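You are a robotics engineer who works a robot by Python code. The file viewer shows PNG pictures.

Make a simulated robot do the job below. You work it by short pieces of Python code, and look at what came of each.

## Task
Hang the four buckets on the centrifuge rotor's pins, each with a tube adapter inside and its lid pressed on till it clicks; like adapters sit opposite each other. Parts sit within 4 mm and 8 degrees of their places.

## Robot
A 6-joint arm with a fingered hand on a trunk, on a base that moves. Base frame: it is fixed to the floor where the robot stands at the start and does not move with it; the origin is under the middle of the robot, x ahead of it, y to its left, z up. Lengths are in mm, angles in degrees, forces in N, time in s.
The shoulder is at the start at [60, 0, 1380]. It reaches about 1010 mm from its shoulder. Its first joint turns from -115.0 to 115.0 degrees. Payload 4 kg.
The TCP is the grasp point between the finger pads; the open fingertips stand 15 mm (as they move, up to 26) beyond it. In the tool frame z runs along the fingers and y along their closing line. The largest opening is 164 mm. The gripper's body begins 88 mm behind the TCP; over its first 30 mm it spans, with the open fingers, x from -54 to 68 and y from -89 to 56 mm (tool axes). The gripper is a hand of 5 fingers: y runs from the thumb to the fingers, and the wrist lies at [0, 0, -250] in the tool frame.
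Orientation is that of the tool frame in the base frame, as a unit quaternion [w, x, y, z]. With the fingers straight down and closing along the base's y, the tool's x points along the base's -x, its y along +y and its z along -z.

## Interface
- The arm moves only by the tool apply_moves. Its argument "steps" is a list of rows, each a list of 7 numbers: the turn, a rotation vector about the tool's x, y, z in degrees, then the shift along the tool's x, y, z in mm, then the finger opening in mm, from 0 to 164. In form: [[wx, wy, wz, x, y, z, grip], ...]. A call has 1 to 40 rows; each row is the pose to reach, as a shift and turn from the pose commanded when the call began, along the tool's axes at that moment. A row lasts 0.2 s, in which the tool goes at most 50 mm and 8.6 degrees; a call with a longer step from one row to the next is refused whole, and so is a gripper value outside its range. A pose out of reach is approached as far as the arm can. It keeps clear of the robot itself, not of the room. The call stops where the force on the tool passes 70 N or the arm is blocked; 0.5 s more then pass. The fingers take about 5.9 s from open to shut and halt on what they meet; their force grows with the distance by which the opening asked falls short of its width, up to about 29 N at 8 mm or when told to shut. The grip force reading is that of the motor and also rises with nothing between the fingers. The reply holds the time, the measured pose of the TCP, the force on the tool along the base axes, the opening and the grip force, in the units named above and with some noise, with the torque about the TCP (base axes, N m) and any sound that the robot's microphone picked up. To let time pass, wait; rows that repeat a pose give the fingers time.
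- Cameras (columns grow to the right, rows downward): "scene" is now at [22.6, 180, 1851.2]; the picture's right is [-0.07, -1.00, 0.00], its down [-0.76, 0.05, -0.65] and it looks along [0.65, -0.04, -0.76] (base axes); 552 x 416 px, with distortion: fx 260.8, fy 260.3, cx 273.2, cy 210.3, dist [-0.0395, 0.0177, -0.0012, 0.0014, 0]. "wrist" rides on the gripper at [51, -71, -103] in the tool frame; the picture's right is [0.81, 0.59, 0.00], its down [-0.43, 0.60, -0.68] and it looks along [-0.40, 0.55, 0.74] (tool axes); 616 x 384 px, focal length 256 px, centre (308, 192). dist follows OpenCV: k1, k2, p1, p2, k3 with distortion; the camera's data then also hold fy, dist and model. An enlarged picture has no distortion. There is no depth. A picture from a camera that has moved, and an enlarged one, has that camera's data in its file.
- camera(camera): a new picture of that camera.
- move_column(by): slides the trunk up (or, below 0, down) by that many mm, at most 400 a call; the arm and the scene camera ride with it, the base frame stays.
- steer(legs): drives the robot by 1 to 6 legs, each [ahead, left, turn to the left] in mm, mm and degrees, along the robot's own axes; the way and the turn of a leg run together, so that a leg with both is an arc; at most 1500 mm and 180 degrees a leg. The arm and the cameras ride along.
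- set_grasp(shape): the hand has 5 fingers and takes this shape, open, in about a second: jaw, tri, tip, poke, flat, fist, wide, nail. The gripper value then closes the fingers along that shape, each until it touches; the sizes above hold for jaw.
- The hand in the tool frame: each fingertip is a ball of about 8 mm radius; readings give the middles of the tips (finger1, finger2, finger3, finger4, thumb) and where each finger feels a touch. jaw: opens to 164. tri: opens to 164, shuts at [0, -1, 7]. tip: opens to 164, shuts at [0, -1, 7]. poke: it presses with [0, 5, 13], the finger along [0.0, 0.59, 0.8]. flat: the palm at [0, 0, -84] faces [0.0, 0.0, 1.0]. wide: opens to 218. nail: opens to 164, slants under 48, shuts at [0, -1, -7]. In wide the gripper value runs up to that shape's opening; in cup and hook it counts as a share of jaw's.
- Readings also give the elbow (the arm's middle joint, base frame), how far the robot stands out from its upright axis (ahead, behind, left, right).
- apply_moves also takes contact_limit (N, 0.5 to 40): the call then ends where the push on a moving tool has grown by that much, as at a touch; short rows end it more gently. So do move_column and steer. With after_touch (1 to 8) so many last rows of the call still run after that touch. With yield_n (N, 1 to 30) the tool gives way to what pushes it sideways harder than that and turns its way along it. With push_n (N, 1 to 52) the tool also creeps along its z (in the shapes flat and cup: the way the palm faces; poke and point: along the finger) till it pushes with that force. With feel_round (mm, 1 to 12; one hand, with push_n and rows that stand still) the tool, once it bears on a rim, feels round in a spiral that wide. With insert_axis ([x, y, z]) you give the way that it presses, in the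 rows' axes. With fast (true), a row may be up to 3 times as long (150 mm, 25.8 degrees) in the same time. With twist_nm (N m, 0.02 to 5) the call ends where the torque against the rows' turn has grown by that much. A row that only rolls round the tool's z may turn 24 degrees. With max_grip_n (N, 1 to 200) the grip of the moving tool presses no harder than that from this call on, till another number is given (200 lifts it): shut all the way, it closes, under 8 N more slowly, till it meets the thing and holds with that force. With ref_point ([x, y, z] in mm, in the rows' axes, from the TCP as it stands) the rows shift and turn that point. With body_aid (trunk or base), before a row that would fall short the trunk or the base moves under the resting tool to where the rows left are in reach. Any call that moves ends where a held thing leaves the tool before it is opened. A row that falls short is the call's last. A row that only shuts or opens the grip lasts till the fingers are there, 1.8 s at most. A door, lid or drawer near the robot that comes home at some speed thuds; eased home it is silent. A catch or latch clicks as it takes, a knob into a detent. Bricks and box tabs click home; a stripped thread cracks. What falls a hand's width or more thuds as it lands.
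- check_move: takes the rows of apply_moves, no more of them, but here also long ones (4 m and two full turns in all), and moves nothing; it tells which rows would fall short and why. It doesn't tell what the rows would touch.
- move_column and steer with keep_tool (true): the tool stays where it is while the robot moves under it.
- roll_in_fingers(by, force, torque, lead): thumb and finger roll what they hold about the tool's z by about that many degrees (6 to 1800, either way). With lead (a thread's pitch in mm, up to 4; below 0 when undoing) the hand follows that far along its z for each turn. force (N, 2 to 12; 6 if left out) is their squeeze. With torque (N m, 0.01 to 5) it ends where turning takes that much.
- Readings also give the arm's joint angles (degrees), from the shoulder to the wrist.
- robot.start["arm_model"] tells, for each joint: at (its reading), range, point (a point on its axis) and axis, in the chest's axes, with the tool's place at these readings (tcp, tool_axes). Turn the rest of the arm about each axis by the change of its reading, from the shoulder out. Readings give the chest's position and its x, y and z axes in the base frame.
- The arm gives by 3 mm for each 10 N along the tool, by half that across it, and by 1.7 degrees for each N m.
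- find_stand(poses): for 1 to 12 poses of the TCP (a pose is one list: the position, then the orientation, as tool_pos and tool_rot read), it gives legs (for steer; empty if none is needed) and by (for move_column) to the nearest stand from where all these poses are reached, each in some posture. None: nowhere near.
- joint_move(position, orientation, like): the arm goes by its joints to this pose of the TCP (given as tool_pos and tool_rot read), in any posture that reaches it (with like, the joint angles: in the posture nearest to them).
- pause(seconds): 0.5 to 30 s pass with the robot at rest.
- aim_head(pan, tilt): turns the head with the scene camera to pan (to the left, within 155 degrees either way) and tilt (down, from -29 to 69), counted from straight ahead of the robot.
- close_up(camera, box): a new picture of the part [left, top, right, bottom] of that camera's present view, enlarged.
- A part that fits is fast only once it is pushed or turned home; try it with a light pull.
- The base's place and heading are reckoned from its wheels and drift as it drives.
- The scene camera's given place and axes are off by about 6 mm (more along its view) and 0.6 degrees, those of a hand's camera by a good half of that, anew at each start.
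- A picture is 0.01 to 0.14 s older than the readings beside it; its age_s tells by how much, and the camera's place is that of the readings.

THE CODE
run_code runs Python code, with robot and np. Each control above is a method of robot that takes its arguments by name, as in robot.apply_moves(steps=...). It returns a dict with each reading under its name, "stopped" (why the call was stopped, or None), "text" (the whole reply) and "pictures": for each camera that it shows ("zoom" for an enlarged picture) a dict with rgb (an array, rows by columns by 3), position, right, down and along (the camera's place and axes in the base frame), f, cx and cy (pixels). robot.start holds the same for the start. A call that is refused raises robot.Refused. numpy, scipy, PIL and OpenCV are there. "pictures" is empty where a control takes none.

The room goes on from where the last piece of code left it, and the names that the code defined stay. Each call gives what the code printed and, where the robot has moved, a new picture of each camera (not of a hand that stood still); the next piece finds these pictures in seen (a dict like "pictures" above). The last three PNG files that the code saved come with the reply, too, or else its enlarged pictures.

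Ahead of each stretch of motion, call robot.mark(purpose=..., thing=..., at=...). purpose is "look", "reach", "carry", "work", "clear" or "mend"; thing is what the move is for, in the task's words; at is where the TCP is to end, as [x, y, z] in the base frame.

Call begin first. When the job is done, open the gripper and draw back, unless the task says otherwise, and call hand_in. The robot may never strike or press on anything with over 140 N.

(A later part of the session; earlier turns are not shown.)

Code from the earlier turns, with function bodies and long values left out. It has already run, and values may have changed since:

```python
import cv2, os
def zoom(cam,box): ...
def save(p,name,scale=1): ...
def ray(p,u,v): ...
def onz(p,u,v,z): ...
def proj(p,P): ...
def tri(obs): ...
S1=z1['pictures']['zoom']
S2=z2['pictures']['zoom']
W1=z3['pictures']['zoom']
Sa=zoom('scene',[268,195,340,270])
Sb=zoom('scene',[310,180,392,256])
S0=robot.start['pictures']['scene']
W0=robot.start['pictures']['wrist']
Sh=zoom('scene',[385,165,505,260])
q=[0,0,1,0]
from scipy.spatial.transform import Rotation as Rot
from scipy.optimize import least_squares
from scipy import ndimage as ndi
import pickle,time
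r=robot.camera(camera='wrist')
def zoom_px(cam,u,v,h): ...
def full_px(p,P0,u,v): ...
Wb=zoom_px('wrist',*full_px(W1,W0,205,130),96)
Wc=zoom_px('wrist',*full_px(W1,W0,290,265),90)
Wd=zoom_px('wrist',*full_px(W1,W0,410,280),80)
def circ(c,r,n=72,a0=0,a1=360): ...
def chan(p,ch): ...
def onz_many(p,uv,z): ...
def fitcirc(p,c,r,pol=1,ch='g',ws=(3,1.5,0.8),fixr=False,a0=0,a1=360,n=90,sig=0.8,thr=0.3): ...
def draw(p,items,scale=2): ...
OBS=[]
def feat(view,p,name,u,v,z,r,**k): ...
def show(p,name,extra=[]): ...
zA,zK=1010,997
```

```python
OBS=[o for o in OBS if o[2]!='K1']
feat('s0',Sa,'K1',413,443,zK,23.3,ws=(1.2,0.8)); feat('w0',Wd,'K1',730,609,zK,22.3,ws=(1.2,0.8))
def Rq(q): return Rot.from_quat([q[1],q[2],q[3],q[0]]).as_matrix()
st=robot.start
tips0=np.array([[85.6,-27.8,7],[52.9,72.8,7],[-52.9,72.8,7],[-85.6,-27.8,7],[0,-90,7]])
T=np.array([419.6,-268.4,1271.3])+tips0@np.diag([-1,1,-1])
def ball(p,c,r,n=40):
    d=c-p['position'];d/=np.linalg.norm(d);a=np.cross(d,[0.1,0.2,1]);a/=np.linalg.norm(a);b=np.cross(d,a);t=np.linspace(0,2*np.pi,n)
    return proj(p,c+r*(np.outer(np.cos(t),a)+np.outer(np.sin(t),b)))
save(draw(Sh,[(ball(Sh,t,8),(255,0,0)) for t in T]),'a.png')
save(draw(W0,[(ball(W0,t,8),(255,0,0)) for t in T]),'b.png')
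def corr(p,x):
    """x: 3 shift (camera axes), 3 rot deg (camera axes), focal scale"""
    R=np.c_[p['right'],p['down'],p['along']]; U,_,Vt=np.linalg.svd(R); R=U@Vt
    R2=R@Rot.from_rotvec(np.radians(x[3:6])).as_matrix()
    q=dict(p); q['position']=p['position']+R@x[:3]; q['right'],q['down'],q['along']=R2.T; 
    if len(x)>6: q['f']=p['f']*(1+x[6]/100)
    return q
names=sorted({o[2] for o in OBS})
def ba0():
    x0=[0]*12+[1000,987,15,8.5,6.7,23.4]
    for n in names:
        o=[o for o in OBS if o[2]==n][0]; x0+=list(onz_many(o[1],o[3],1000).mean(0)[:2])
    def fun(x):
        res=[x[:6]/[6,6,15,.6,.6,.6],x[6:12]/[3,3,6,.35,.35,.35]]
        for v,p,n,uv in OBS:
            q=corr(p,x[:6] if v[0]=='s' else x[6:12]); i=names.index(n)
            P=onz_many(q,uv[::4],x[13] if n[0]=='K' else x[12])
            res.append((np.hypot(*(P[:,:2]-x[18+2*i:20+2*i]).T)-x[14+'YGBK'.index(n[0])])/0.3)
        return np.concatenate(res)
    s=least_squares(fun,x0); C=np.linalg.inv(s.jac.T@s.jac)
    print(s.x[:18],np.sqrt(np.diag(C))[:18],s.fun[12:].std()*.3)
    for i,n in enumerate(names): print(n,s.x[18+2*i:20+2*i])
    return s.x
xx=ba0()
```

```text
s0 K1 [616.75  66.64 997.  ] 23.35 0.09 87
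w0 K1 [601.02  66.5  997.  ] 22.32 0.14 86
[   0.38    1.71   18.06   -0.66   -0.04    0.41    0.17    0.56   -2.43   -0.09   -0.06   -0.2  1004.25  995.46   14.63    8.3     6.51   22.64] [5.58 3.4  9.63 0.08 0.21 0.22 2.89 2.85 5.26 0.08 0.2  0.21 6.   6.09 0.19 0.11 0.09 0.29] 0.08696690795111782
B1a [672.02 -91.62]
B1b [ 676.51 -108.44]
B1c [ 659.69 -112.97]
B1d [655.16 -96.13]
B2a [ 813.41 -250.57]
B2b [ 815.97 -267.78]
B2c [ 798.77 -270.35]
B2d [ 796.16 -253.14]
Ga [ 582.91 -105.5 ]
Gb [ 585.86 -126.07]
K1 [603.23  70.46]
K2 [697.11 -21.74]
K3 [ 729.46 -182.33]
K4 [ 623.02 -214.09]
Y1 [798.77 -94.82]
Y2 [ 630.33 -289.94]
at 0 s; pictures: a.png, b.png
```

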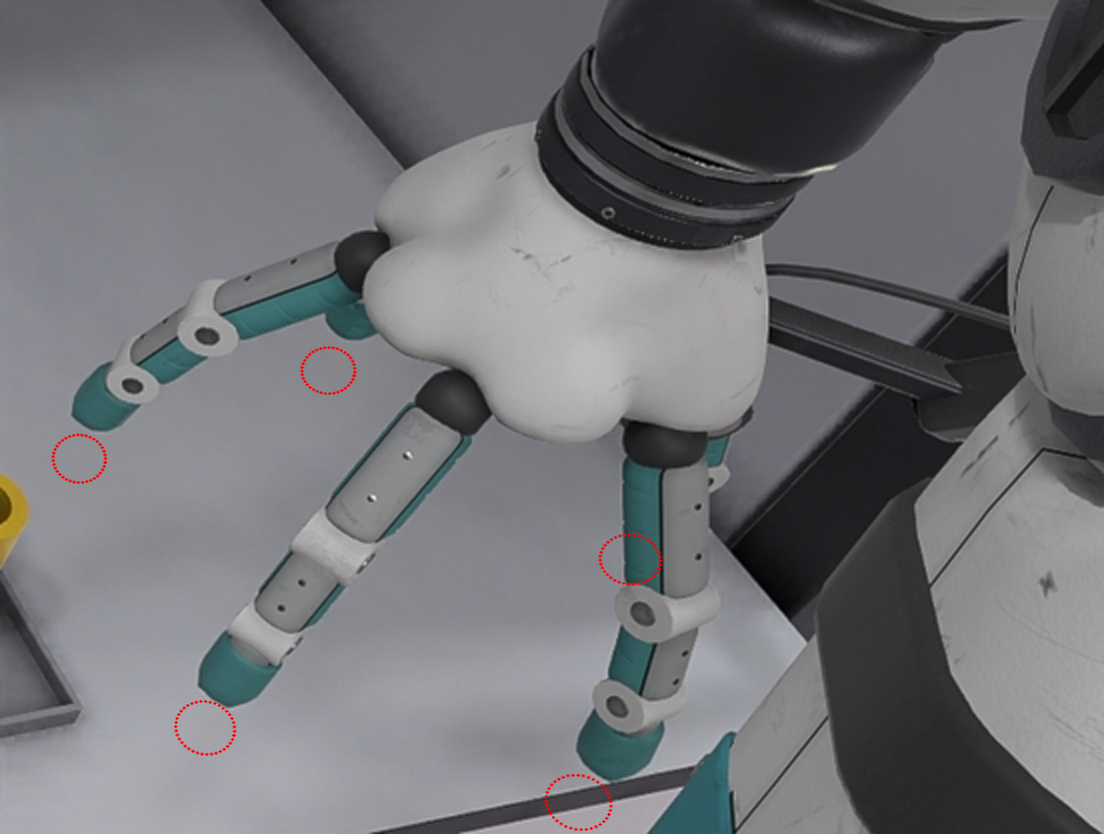

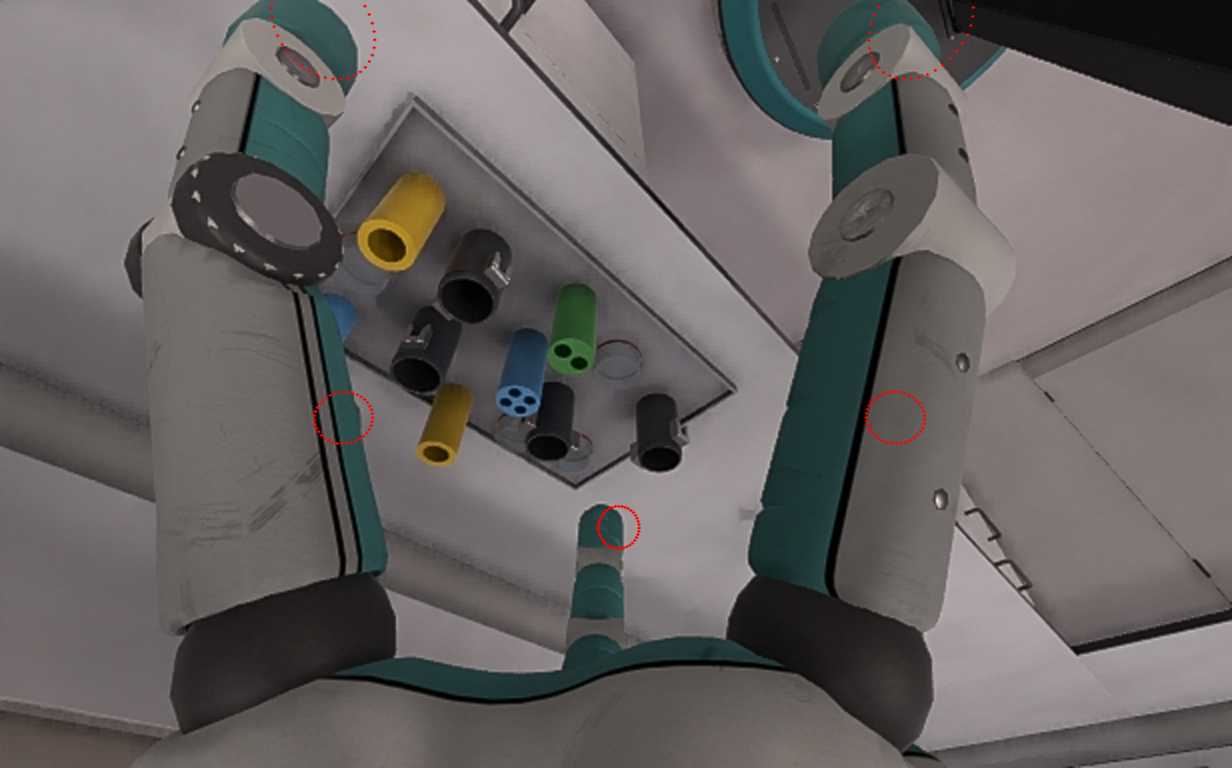

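```python
Wt3=zoom_px('wrist',300,275,64); Wtt=zoom_px('wrist',150,35,70); Wt1=zoom_px('wrist',440,35,70)
St1=zoom_px('scene',415,222,72); St2=zoom_px('scene',440,230,72)
save(np.vstack([Wt3['rgb'],Wtt['rgb'],Wt1['rgb']]),'a.png'); save(St1,'b.png',2)
```

```text
at 0 s; pictures: a.png, b.png
```

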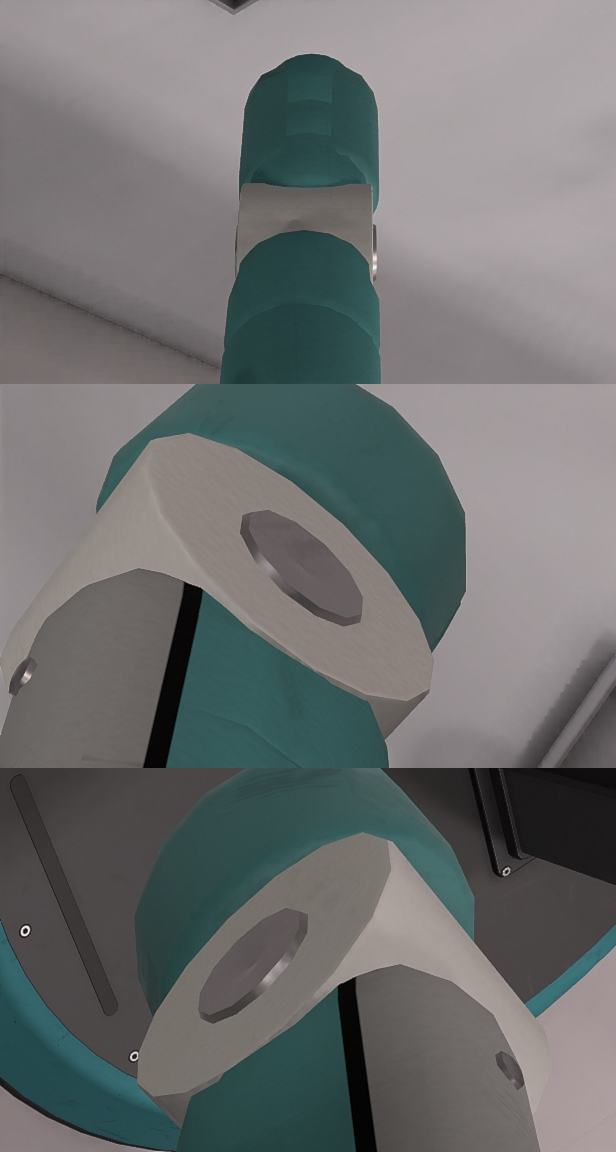

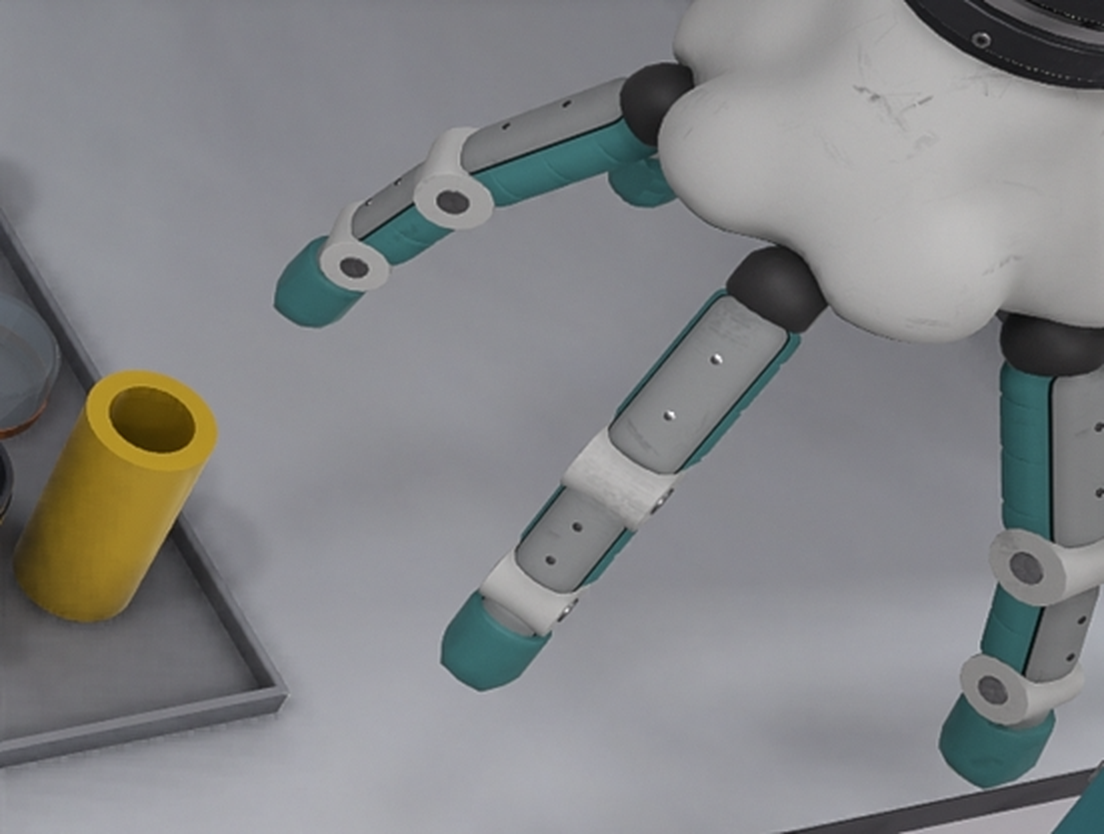

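```python
TIPOBS=[('w0',Wt3,T[2],(311,118)),('s0',St1,T[2],(153.5,147)),('s0',St1,T[1],(239.5,326.5)),('s0',St1,T[0],(493,374.5)),('s0',St1,T[3],(322.5,87))]
def ba0():
    x0=[0]*12+[1000,987,15,8.5,6.7,23.4]
    for n in names:
        o=[o for o in OBS if o[2]==n][0]; x0+=list(onz_many(o[1],o[3],1000).mean(0)[:2])
    def fun(x):
        res=[x[:6]/[6,6,15,.6,.6,.6],x[6:12]/[3,3,6,.35,.35,.35]]
        for v,p,P,uv in TIPOBS:
            q=corr(p,x[:6] if v[0]=='s' else x[6:12]); res.append((proj(q,P)[0]-uv)/q['f']*((P-q['position'])@q['along'])/0.8)
        for v,p,n,uv in OBS:
            q=corr(p,x[:6] if v[0]=='s' else x[6:12]); i=names.index(n)
            P=onz_many(q,uv[::4],x[13] if n[0]=='K' else x[12])
            res.append((np.hypot(*(P[:,:2]-x[18+2*i:20+2*i]).T)-x[14+'YGBK'.index(n[0])])/0.3)
        return np.concatenate(res)
    s=least_squares(fun,x0); C=np.linalg.inv(s.jac.T@s.jac)
    print(s.x[:18],np.sqrt(np.diag(C))[:18],s.fun[12:22],s.fun[22:].std()*.3,sep='\n')
    for i,n in enumerate(names): print(n,s.x[18+2*i:20+2*i])
    return s.x
xx=ba0()
S0c=corr(S0,xx[:6]);W0c=corr(W0,xx[6:12])
c1=tri([(corr(Sa,xx[:6]),347/2,826/2),(corr(Wd,xx[6:12]),1098/2,259/2)]);print('counter at tray corner',c1)
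zc=c1[0][2]
for uv in [(160,316),(304,287),(455,256),(200,176),(398,149)]: print(uv,onz(S0c,*uv,zc))
print('rotor base',onz(corr(S2,xx[:6]),293,271,zc+12))
# cabinet end meets the side wall: use it for the cabinet's place
a=onz(S0c,200,176,zc);b=onz(S0c,398,149,zc);t=(b-a)/np.linalg.norm(b-a);nrm=np.array([-t[1],t[0],0]);print(t,nrm,nrm@b)
for z in (1450,1500,1550): print(z,nrm@onz(S0c,330,73,z))
```

```text
[   3.22    7.27   16.9    -0.67   -0.1     0.33    6.49   -1.03   -4.72   -0.08    0.03   -0.27 1007.44  998.73   14.53    8.24    6.46   22.48]
[2.43 1.59 3.4  0.07 0.15 0.16 0.88 0.66 0.97 0.08 0.15 0.14 1.6  1.65 0.08 0.05 0.04 0.11]
[ 0.35  0.13  0.39 -0.03  0.34  0.08 -0.16  0.39 -0.43  0.02]
0.08639160507259336
B1a [662.57 -91.29]
B1b [ 667.06 -107.98]
B1c [ 650.37 -112.51]
B1d [645.84 -95.8 ]
B2a [ 803.22 -248.86]
B2b [ 805.8  -265.95]
B2c [ 788.72 -268.53]
B2d [ 786.11 -251.45]
Ga [ 574.14 -105.23]
Gb [ 577.1  -125.65]
K1 [593.97  69.51]
K2 [687.34 -21.87]
K3 [ 719.75 -181.25]
K4 [ 614.15 -212.98]
Y1 [788.39 -94.25]
Y2 [ 621.56 -288.28]
counter at tray corner (array([494.98,  99.77, 909.53]), [0.3201076700525698, 0.32010767005267476])
(160, 316) [346.43 555.18 909.53]
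(304, 287) [418.45  38.94 909.53]
(455, 256) [ 500.98 -591.43  909.53]
(200, 176) [1059.53  491.86  909.53]
(398, 149) [1205.51 -624.43  909.53]
rotor base [519.13 436.23 921.53]
[ 0.13 -0.99  0.  ] [0.99 0.13 0.  ] 1114.365264997842
1450 934.5506320173693
1500 819.3248843202747
1550 704.0991366231801
at 0 s; pictures: none, as the robot has not moved
```

```python
LOG=[]
c36,s36=np.cos(np.radians(36)),np.sin(np.radians(36))
_al=np.array([-0.6765*s36,0.6765*c36,0.7364]);_al/=np.linalg.norm(_al);_r=np.array([c36,s36,0]);RCT=np.c_[_r,np.cross(_al,_r),_al]
PCT=np.array([51.3,-70.7,-103.])
def tool_from_cam(p):
    R=np.c_[p['right'],p['down'],p['along']]; U,_,Vt=np.linalg.svd(R); R=U@Vt@RCT.T
    return p['position']-R@PCT,R
R0=np.diag([-1.,1,-1])
def Ryaw(psi): return Rot.from_euler('z',psi,degrees=True).as_matrix()@R0
def ypr(R):
    e=Rot.from_matrix(R@R0.T).as_euler('zyx',degrees=True); return e
def rep(r):
    LOG.append({k:v for k,v in r.items() if k!='pictures'})
    skip=('elbow','trunk travel','stands out','chest axes','head pan','shape','tool_rot')
    print('\n'.join(l for l in r['text'].split('\n') if not l.startswith(skip)))
    w=robot.camera(camera='wrist')['pictures']['wrist']; P,R=tool_from_cam(w); LOG[-1]['camP']=P;LOG[-1]['camR']=R
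    print('stopped:',r['stopped'],'| by cam',P,ypr(R),'| read ypr',ypr(Rq(r['tool_rot'])))
    return P,R
robot.mark(purpose='reach',thing='yellow tube adapter',at=[490,-288,1271])
r=robot.steer(legs=[[70,-20,0]]); rep(r)
```

```text
clock: 1.6
tool_pos: [490.4, -289.3, 1271.2]
wrist_force: [0.3, -0.4, 0.3]
moment: [0.02, 0.03, 0.01]
opening: 164.0
grip_force: 0.1
fingertips: [[84.7, -28.0, 6.8], [52.8, 72.0, 7.6], [-53.7, 72.8, 6.4], [-85.4, -27.9, 7.1], [0.5, -89.7, 7.0]]
joint angles: [36.7, 9.3, 0.0, 115.8, -0.1, 55.0, -126.7]
robot x, y, heading: [68.2, -20.8, 0.1]
chest position: [72.3, -20.9, 1379.2]
stopped: None | by cam [ 490.08 -289.42 1271.14] [-0.02  0.14  0.05] | read ypr [-0.11  0.11 -0.11]
at 2 s; pictures: scene, wrist
```

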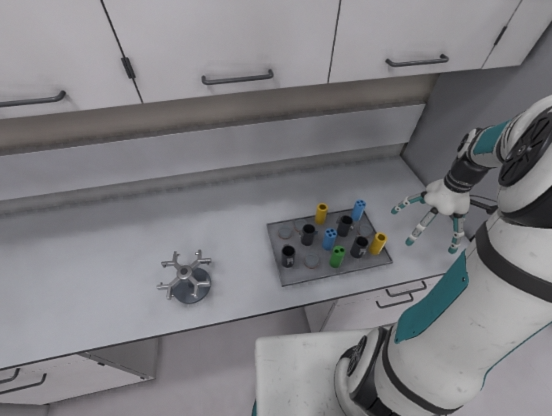

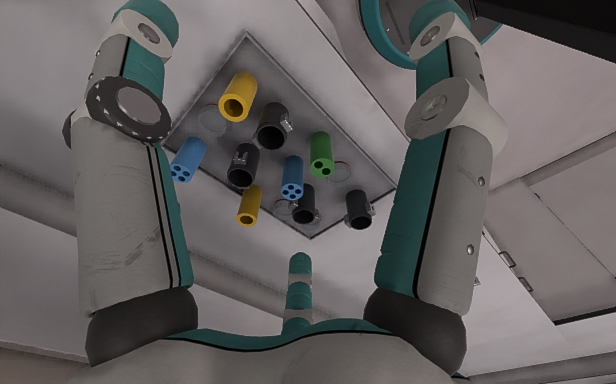

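```python
CAL={'s':np.r_[xx[:6],0],'w':np.r_[xx[6:12],0]}
FE={n:dict(xy=xx[18+2*i:20+2*i].copy(),z='zK' if n[0]=='K' else 'zA',r='r'+n[0]) for i,n in enumerate(names)}
PAR=dict(zA=xx[12],zK=xx[13],rY=xx[14],rG=xx[15],rB=xx[16],rK=xx[17])
VN={}
def fc(n): return np.r_[FE[n]['xy'],PAR[FE[n]['z']]]
def full(cam): return robot.camera(camera=cam)['pictures'][cam]
def cc(p): return corr(p,CAL['w' if p['rgb'].shape[1]==616 else 's'])
def zoom_at(cam,P,size):
    p=full(cam); q=cc(p); P=np.array(P,float); u,v=proj(q,P)[0]; d=(P-q['position'])@q['along']
    W,H=(552,416) if cam=='scene' else (616,384)
    if d<10 or not(0<u<W and 0<v<H): return None
    return zoom_px(cam,u,v,float(np.clip(size*p['f']/d,H/6,H)))
def world_shift(q,x,about):
    R=Rot.from_rotvec(np.radians(x[3:6])).as_matrix(); q=dict(q)
    q['position']=about+R@(q['position']-about)+x[:3]
    for k in ('right','down','along'): q[k]=R@q[k]
    return q
def observe(view,cam,groups,size=70,w0=2.5,verbose=True):
    pics=[]
    for g in groups:
        ns=[n for n in FE if n.startswith(g) and not FE[n].get('gone')]
        p=zoom_at(cam,np.mean([fc(n) for n in ns],0),size)
        if p is None: continue
        q=cc(p); pics.append(p)
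        for n in ns:
            r=PAR[FE[n]['r']]
            f=fitcirc(q,fc(n),r-(0.5 if n[0]=='K' else 0),ws=((1.8,1,0.7) if n[0]=='K' else (w0,1.2,0.7)))
            ok=f is not None and f['n']>55 and f['rms']<0.17 and abs(f['r']-r)<0.4
            if verbose: print(view,n,None if f is None else (f['c'][:2]-fc(n)[:2],round(f['r']-r,2),round(f['rms'],2),f['n']),'' if ok else 'REJ')
            if ok: OBS.append((view,p,n,f['uv']))
    return pics
def ba(verbose=True):
    views=sorted({o[0] for o in OBS}); fn=[n for n in FE if any(o[2]==n for o in OBS)]; pn=[k for k in PAR if any(k in (FE[n]['z'],FE[n]['r']) for n in fn)]
    x0=np.r_[CAL['s'],CAL['w'],np.zeros(3),[PAR[k] for k in pn],np.concatenate([FE[n]['xy'] for n in fn]),np.zeros(6*len(views))]
    ip=17;iF=ip+len(pn);iv=iF+2*len(fn)
    def cam(x,v,p,cache):
        if id(p) not in cache:
            q=corr(p,x[:7] if v[0]=='s' else x[7:14]); k=views.index(v)
            q=world_shift(q,x[iv+6*k:iv+6*k+6],q['position'])
            if v[1:]=='0': q=world_shift(q,np.r_[x[14:16],0,0,0,x[16]],np.zeros(3))
            cache[id(p)]=q
        return cache[id(p)]
    def fun(x):
        cache={}
        res=[x[:7]/[6,6,15,.6,.6,.6,.5],x[7:14]/[4,4,6,.35,.35,.35,.5],x[14:17]/[2,2,.2],x[iv:]/np.tile([.4,.4,.4,.06,.06,.06],len(views))]
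        for v,p,P,uv in TIPOBS:
            q=corr(p,x[:7] if v[0]=='s' else x[7:14]); res.append((proj(q,P)[0]-uv)/q['f']*((P-q['position'])@q['along'])/(1.0 if v[0]=='s' else 0.5))
        for v,p,n,uv in OBS:
            q=cam(x,v,p,cache); i=fn.index(n)
            P=onz_many(q,uv[::5],x[ip+pn.index(FE[n]['z'])])
            res.append((np.hypot(*(P[:,:2]-x[iF+2*i:iF+2+2*i]).T)-x[ip+pn.index(FE[n]['r'])])/0.25)
        return np.concatenate(res)
    s=least_squares(fun,x0,method='lm'); sd=np.sqrt(np.diag(np.linalg.inv(s.jac.T@s.jac))); x=s.x
    CAL['s']=x[:7];CAL['w']=x[7:14]
    for i,k in enumerate(pn): PAR[k]=x[ip+i]
    for i,n in enumerate(fn): FE[n]['xy']=x[iF+2*i:iF+2*i+2]
    for k,v in enumerate(views): VN[v]=x[iv+6*k:iv+6*k+6]
    if verbose:
        print('scene',x[:7],sd[:7]);print('wrist',x[7:14],sd[7:14]);print('drift',x[14:17])
        print({k:(round(x[ip+i],2),round(sd[ip+i],2)) for i,k in enumerate(pn)})
        n0=17+6*len(views);print('tips',s.fun[n0:n0+2*len(TIPOBS)],'rms',s.fun[n0+2*len(TIPOBS):].std()*.25)
        for v in views: print(v,VN[v])
        for g in ['Y1','Y2','B1','B2','G','K1','K2','K3','K4']: print(g,ctr(g),end='; ')
        print('sd',sd[iF:iF+2])
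def ctr(g): return np.mean([fc(n) for n in FE if n.startswith(g)],0)
# tips relative to the camera's own pose
Pw,Rw=tool_from_cam(Wt3); TIPOBS[0]=('w0',Wt3,Pw+Rw@tips0[2],(311,118))
ALL=['Y1','Y2','B1','B2','G','K1','K2','K3','K4']
ps1=observe('s1','scene',ALL); pw1=observe('w1','wrist',ALL)
t=time.time();ba();print(time.time()-t)
```

```text
s1 Y1 (array([ 0.94, -0.77]), np.float64(-0.02), 0.04, 90) 
s1 Y2 (array([ 0.63, -0.85]), np.float64(-0.01), 0.05, 88) 
s1 B1a (array([ 0.71, -0.85]), np.float64(0.03), 0.04, 90) 
s1 B1b (array([ 0.74, -0.86]), np.float64(0.03), 0.05, 90) 
s1 B1c (array([ 0.73, -0.86]), np.float64(0.02), 0.03, 90) 
s1 B1d (array([ 0.75, -0.86]), np.float64(0.03), 0.03, 90) 
s1 B2a (array([ 1.05, -1.02]), np.float64(0.01), 0.07, 90) 
s1 B2b (array([ 1.04, -1.03]), np.float64(0.02), 0.06, 90) 
s1 B2c (array([ 0.95, -1.03]), np.float64(0.02), 0.05, 90) 
s1 B2d (array([ 0.99, -1.  ]), np.float64(0.02), 0.05, 90) 
s1 Ga (array([ 0.84, -0.84]), np.float64(0.0), 0.03, 90) 
s1 Gb (array([ 0.85, -0.86]), np.float64(0.0), 0.03, 90) 
s1 K1 (array([ 0.98, -0.83]), np.float64(0.1), 0.15, 90) 
s1 K2 (array([ 0.83, -0.76]), np.float64(0.04), 0.16, 89) 
s1 K3 (array([ 0.72, -0.65]), np.float64(0.02), 0.12, 87) 
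s1 K4 (array([ 0.79, -0.8 ]), np.float64(0.05), 0.1, 89) 
w1 Y1 (array([-0.66, -0.47]), np.float64(0.0), 0.05, 90) 
w1 Y2 (array([-0.47, -0.12]), np.float64(0.04), 0.04, 90) 
w1 B1a (array([-0.37, -0.4 ]), np.float64(0.05), 0.03, 90) 
w1 B1b (array([-0.36, -0.39]), np.float64(0.06), 0.04, 90) 
w1 B1c (array([-0.36, -0.35]), np.float64(0.06), 0.03, 90) 
w1 B1d (array([-0.33, -0.38]), np.float64(0.06), 0.03, 90) 
w1 B2a (array([-0.76, -0.22]), np.float64(0.07), 0.03, 90) 
w1 B2b (array([-0.77, -0.22]), np.float64(0.08), 0.05, 56) 
w1 B2c (array([-0.77, -0.2 ]), np.float64(0.07), 0.03, 90) 
w1 B2d (array([-0.74, -0.21]), np.float64(0.07), 0.04, 90) 
w1 Ga (array([-0.19, -0.32]), np.float64(0.04), 0.03, 90) 
w1 Gb (array([-0.22, -0.32]), np.float64(0.05), 0.04, 90) 
w1 K1 (array([-0.06, -0.49]), np.float64(-0.05), 0.09, 90) 
w1 K2 (array([-0.35, -0.52]), np.float64(-0.03), 0.08, 86) 
w1 K3 (array([-0.56, -0.31]), np.float64(0.0), 0.07, 84) 
w1 K4 (array([-0.43, -0.22]), np.float64(0.05), 0.07, 78) 
scene [ 4.08  8.18 16.75 -0.56 -0.07  0.4   0.31] [2.66 1.71 4.12 0.09 0.16 0.17 0.37]
wrist [ 6.12 -0.28 -2.12 -0.07 -0.11 -0.26 -0.41] [0.81 0.64 1.52 0.07 0.15 0.16 0.24]
drift [ 0.3  -0.37  0.01]
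{'zA': (np.float64(1008.21), np.float64(1.82)), 'zK': (np.float64(999.45), np.float64(1.87)), 'rY': (np.float64(14.5), np.float64(0.09)), 'rG': (np.float64(8.23), np.float64(0.05)), 'rB': (np.float64(6.48), np.float64(0.04)), 'rK': (np.float64(22.44), np.float64(0.13))}
tips [ 0.07  0.01  0.06  0.    0.24  0.19  0.16  0.32 -0.42 -0.12] rms 0.09275820792816929
s0 [-0.03 -0.11 -0.05 -0.   -0.03 -0.01]
s1 [ 0.07  0.09  0.05 -0.    0.02  0.01]
w0 [ 0.04  0.1  -0.38  0.02  0.02 -0.01]
w1 [-0.08 -0.08  0.39 -0.02 -0.03  0.01]
Y1 [ 789.48  -95.53 1008.21]; Y2 [ 622.5  -288.69 1008.21]; B1 [ 657.66 -103.01 1008.21]; B2 [ 796.84 -259.56 1008.21]; G [ 576.98 -116.4  1008.21]; K1 [595.65  67.96 999.45]; K2 [688.72 -23.27 999.45]; K3 [ 720.84 -182.13  999.45]; K4 [ 615.34 -213.64  999.45]; sd [1.35 1.35]
1.1109178066253662
at 2 s; pictures: 054_zoom.png, 056_zoom.png, 058_zoom.png
```

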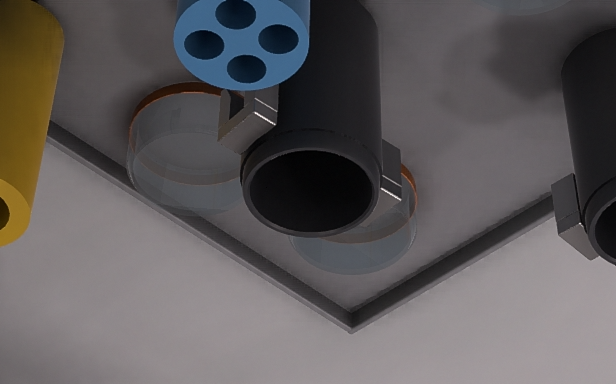

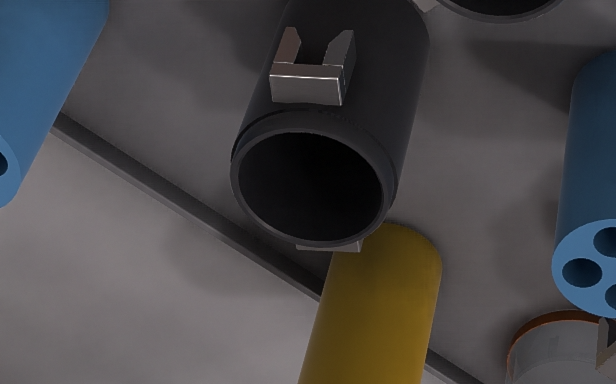

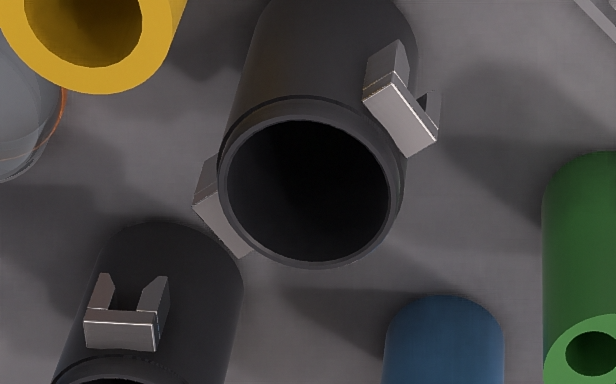

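```python
pY=zoom_at('wrist',ctr('Y2')-[0,0,40],95); q=cc(pY)
f=fitcirc(q,ctr('Y2'),21.7,pol=-1,ch='g',ws=(1.5,.8)); print('outer',f['c'],f['r'],f['rms'],f['n']); rA=f['r']
pK=zoom_at('scene',ctr('K1')-[0,0,40],110); qk=cc(pK)
pL=zoom_at('wrist',[588,-25,920],80); ql=cc(pL)
for z in (908,910,912,914,916):
    f=fitcirc(q,np.r_[ctr('Y2')[:2],z],rA,pol=-1,ch='or',ws=(2,1),fixr=True,a0=130,a1=270); print(z,f['c']-ctr('Y2'),f['rms'],f['n'])
pR=zoom_at('scene',[519,436,1010],200)
save(pK,'a.png',2);save(pL,'b.png',2);save(pR,'c.png',2)
```

```text
outer [ 622.22 -288.56 1008.21] 22.02491535168024 0.043761855704397966 72
908 [   2.03    0.78 -100.21] 0.06744544465416641 90
910 [  1.31   0.52 -98.21] 0.04973650076808482 90
912 [  0.6    0.25 -96.21] 0.03336611886465185 90
914 [ -0.11  -0.01 -94.21] 0.029729419714602075 90
916 [ -0.82  -0.27 -92.21] 0.041739197280584873 90
at 2 s; pictures: a.png, b.png, c.png
```

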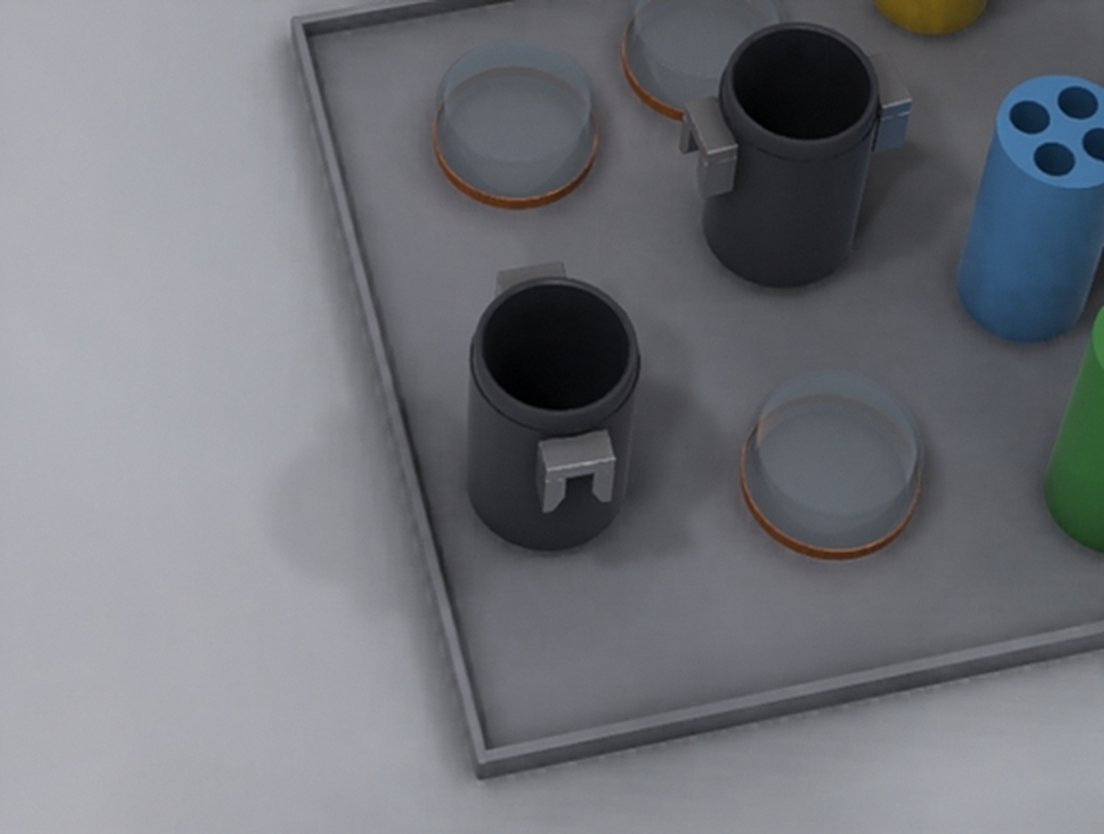

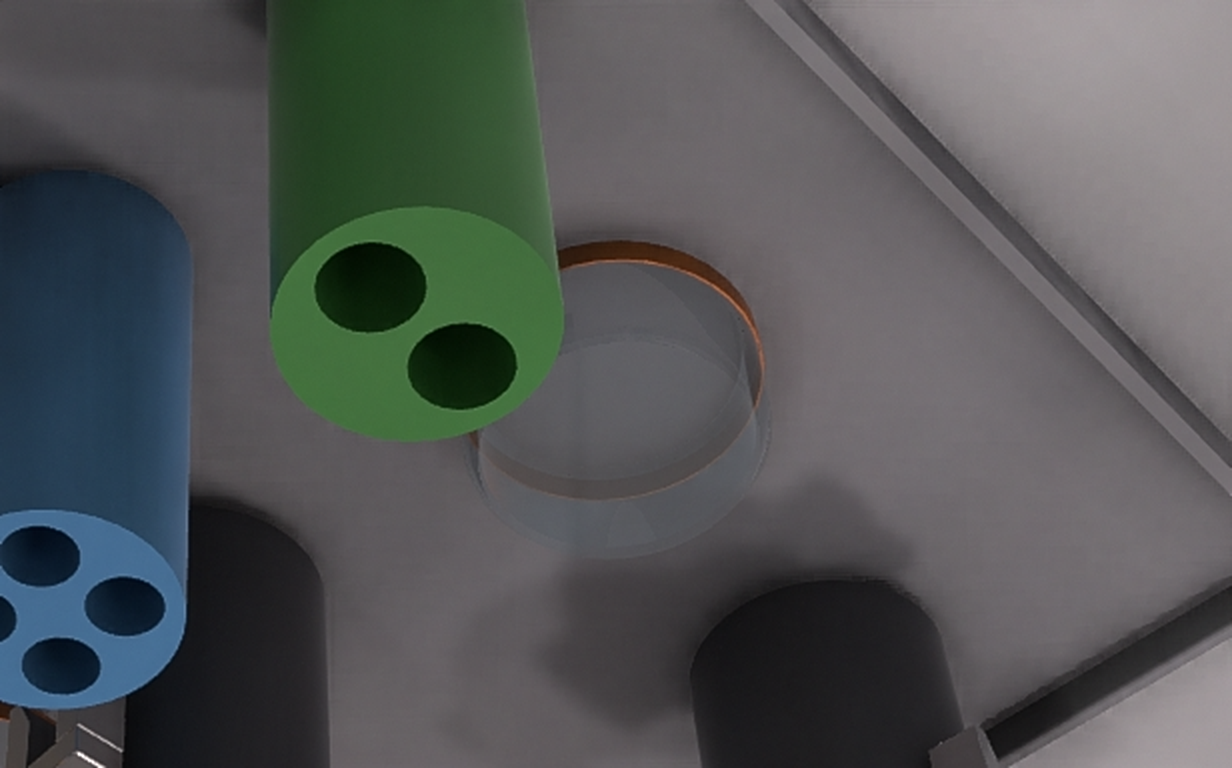

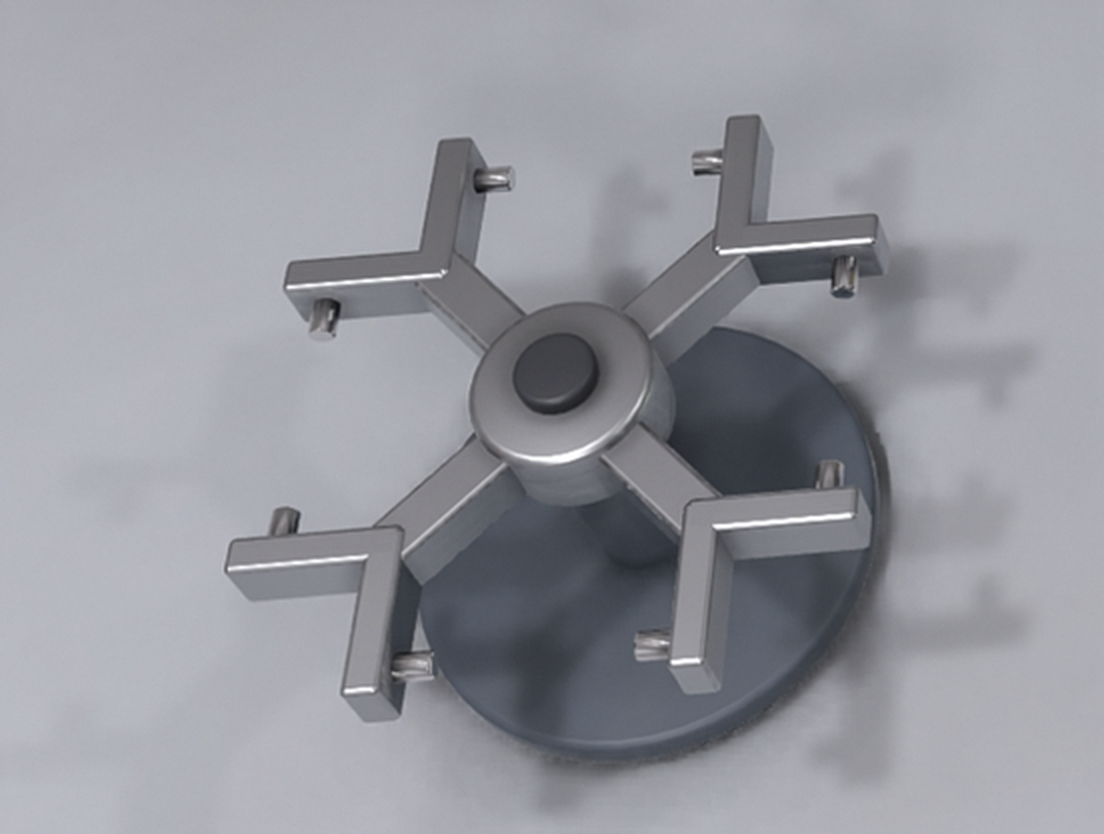

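```python
from scipy.spatial.transform import Slerp
def pose_now(): return tool_from_cam(full('wrist'))
def to_rows(P0,Rr,Ps,Rs,gs):
    return [[*map(float,np.degrees(Rot.from_matrix(Rr.T@R).as_rotvec())),*map(float,Rr.T@(P-P0)),float(g)] for P,R,g in zip(Ps,Rs,gs)]
def rounded(pts,rad):
    pts=[np.array(p,float) for p in pts]; out=[pts[0]]
    rad=np.broadcast_to(rad,(max(len(pts)-2,0),))
    for i in range(1,len(pts)-1):
        a,b,c=pts[i-1:i+2]; la,lc=np.linalg.norm(a-b),np.linalg.norm(c-b)
        A=b+(a-b)/la*min(rad[i-1],la*(1 if i==1 else .5)); C=b+(c-b)/lc*min(rad[i-1],lc*(1 if i==len(pts)-2 else .5))
        for t in np.linspace(0,1,20): out.append((1-t)**2*A+2*t*(1-t)*b+t*t*C)
    out.append(pts[-1]); out=np.array(out); s=np.r_[0,np.cumsum(np.linalg.norm(np.diff(out,axis=0),axis=1)+1e-9)]
    return out,s
def plan(pts,Rend,grip,n=None,speed=150,rad=30,turn=(0,1),start=None):
    P0,Rr=start or pose_now(); path,s=rounded([P0]+list(pts),rad)
    if Rend is None: Rend=Rr
    rv=Rot.from_matrix(Rr.T@Rend).as_rotvec(); ang=np.degrees(np.linalg.norm(rv))
    if n is None: n=int(np.ceil(max(s[-1]/speed/0.2,2)))
    while True:
        t=np.arange(1,n+1)/n; u=0.5-0.5*np.cos(np.pi*t)
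        Ps=np.c_[[np.interp(u*s[-1],s,path[:,k]) for k in range(3)]].T
        w=np.clip((u-turn[0])/(turn[1]-turn[0]),0,1)
        if np.diff(np.r_[0,w]).max()*ang<8.3 and np.diff(np.r_[0,u]).max()*s[-1]<49: break
        n+=1
    Rs=[Rr@Rot.from_rotvec(rv*k).as_matrix() for k in w]
    gs=[grip(x) if callable(grip) else grip for x in u]
    return to_rows(P0,Rr,Ps,Rs,gs),Ps,Rs
def go(pts,Rend,grip,n=None,speed=150,rad=30,turn=(0,1),**kw):
    rows,Ps,Rs=plan(pts,Rend,grip,n,speed,rad,turn)
    r=robot.apply_moves(steps=rows,**kw); P,R=rep(r); print('rows',len(rows),'miss',P-Ps[-1]); return r
tgt=np.r_[ctr('Y2')[:2],1048]
rows,_,_=plan([tgt+[0,0,70],tgt],Ryaw(5.5),62,n=18,rad=70)
print(robot.check_move(steps=rows)['text'])
robot.mark(purpose='reach',thing='yellow tube adapter',at=tgt.tolist())
r=go([tgt+[0,0,70],tgt],Ryaw(5.5),62,n=18,rad=70)
```

```text
every row is in reach
fingertips at the last pose, as now bent (base frame): [[540.0, -325.0, 1042.0], [562.0, -221.0, 1041.0], [667.0, -211.0, 1042.0], [709.0, -308.0, 1042.0], [630.0, -378.0, 1042.0]]
clock: 6.3
tool_pos: [620.5, -289.1, 1047.6]
wrist_force: [-0.3, -0.2, 0.5]
moment: [0.01, 0.01, -0.01]
opening: 60.1
grip_force: 0.1
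fingertips: [[37.2, -11.9, 7.0], [22.1, 30.6, 7.1], [-23.0, 31.0, 6.6], [-37.9, -11.5, 7.1], [0.6, -38.5, 6.8]]
joint angles: [28.7, 46.0, 0.0, 96.6, 0.3, 37.3, -124.3]
joints allow a turn about the tool's z of: [290.0, -40.0]
robot x, y, heading: [68.1, -20.8, 0.1]
chest position: [72.6, -21.0, 1379.2]
stopped: None | by cam [ 621.67 -289.76 1047.81] [ 5.32 -0.25  0.16] | read ypr [ 5.27 -0.22  0.13]
rows 18 miss [-0.83 -1.06 -0.19]
at 6 s; pictures: scene, wrist
```

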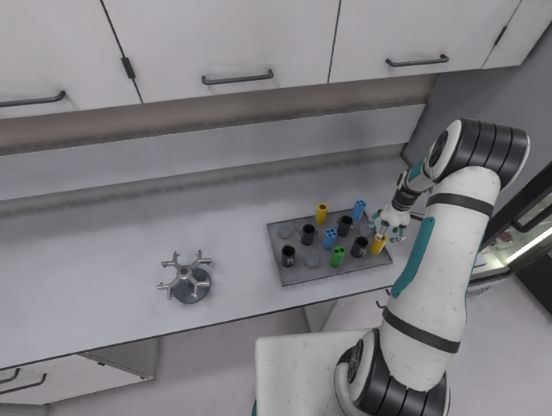

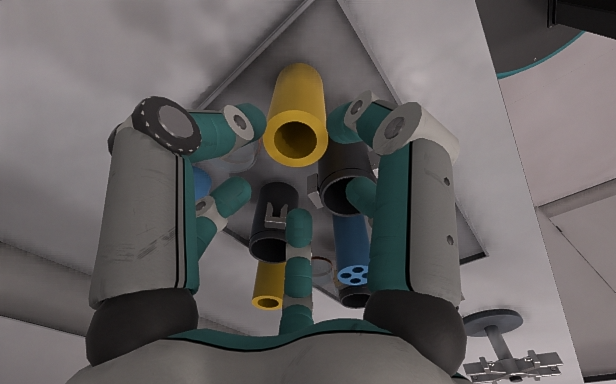

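```python
pw2=observe('w2','wrist',['Y2','Y1','B1','K3','K4'],size=60)
Wt=zoom_px('wrist',298,170,150); Ss=zoom_at('scene',[622,-289,1060],200); WR2=zoom_px('wrist',510,345,78)
Pw,Rw=tool_from_cam(Wt); print(Pw,ypr(Rw))
tipbias=np.array(st['fingertips'])-tips0
tp=np.array(r['fingertips'])-tipbias; print(tp,np.hypot(tp[:,0],tp[:,1]))
Tw=Pw+tp@Rw.T
save(draw(Wt,[(ball(cc(Wt),t,8),(255,0,0)) for t in Tw]),'a.png')
save(draw(Ss,[(ball(cc(Ss),t,8),(255,0,0)) for t in Tw]),'b.png'); save(WR2,'c.png',2)
ba()
```

```text
w2 Y2 (array([ 0.9 , -3.23]), np.float64(-0.59), 0.04, 88) REJ
w2 Y1 (array([-1.03, -1.91]), np.float64(-0.78), 0.36, 47) REJ
w2 B1a (array([0.46, 0.07]), np.float64(-1.36), 0.36, 53) REJ
w2 B1b (array([0.64, 1.27]), np.float64(0.68), 0.32, 51) REJ
w2 B1c (array([0.62, 1.15]), np.float64(0.2), 0.33, 38) REJ
w2 B1d (array([-1.19,  0.55]), np.float64(-0.89), 0.31, 65) REJ
w2 K3 (array([ 0.65, -0.31]), np.float64(-0.13), 0.35, 63) REJ
w2 K4 (array([ 0.17, -1.29]), np.float64(-0.22), 0.32, 72) REJ
[ 621.67 -289.76 1047.81] [ 5.32 -0.25  0.16]
[[ 38.1 -11.7   7.2]
 [ 22.2  31.4   6.5]
 [-22.2  31.    7.2]
 [-38.1 -11.4   7. ]
 [  0.1 -38.8   6.8]] [39.86 38.46 38.13 39.77 38.8 ]
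scene [ 4.08  8.18 16.75 -0.56 -0.07  0.4   0.31] [2.66 1.71 4.12 0.09 0.16 0.17 0.37]
wrist [ 6.12 -0.28 -2.12 -0.07 -0.11 -0.26 -0.41] [0.81 0.64 1.52 0.07 0.15 0.16 0.24]
drift [ 0.3  -0.37  0.01]
{'zA': (np.float64(1008.21), np.float64(1.82)), 'zK': (np.float64(999.45), np.float64(1.87)), 'rY': (np.float64(14.5), np.float64(0.09)), 'rG': (np.float64(8.23), np.float64(0.05)), 'rB': (np.float64(6.48), np.float64(0.04)), 'rK': (np.float64(22.44), np.float64(0.13))}
tips [ 0.07  0.01  0.06  0.    0.24  0.19  0.16  0.32 -0.42 -0.12] rms 0.09275815006834719
s0 [-0.03 -0.11 -0.05 -0.   -0.03 -0.01]
s1 [ 0.07  0.09  0.05 -0.    0.02  0.01]
w0 [ 0.04  0.1  -0.38  0.02  0.02 -0.01]
w1 [-0.08 -0.08  0.39 -0.02 -0.03  0.01]
Y1 [ 789.48  -95.53 1008.21]; Y2 [ 622.5  -288.69 1008.21]; B1 [ 657.66 -103.01 1008.21]; B2 [ 796.84 -259.56 1008.21]; G [ 576.98 -116.4  1008.21]; K1 [595.65  67.96 999.45]; K2 [688.72 -23.27 999.45]; K3 [ 720.84 -182.13  999.45]; K4 [ 615.34 -213.64  999.45]; sd [1.35 1.35]
at 6 s; pictures: a.png, b.png, c.png
```

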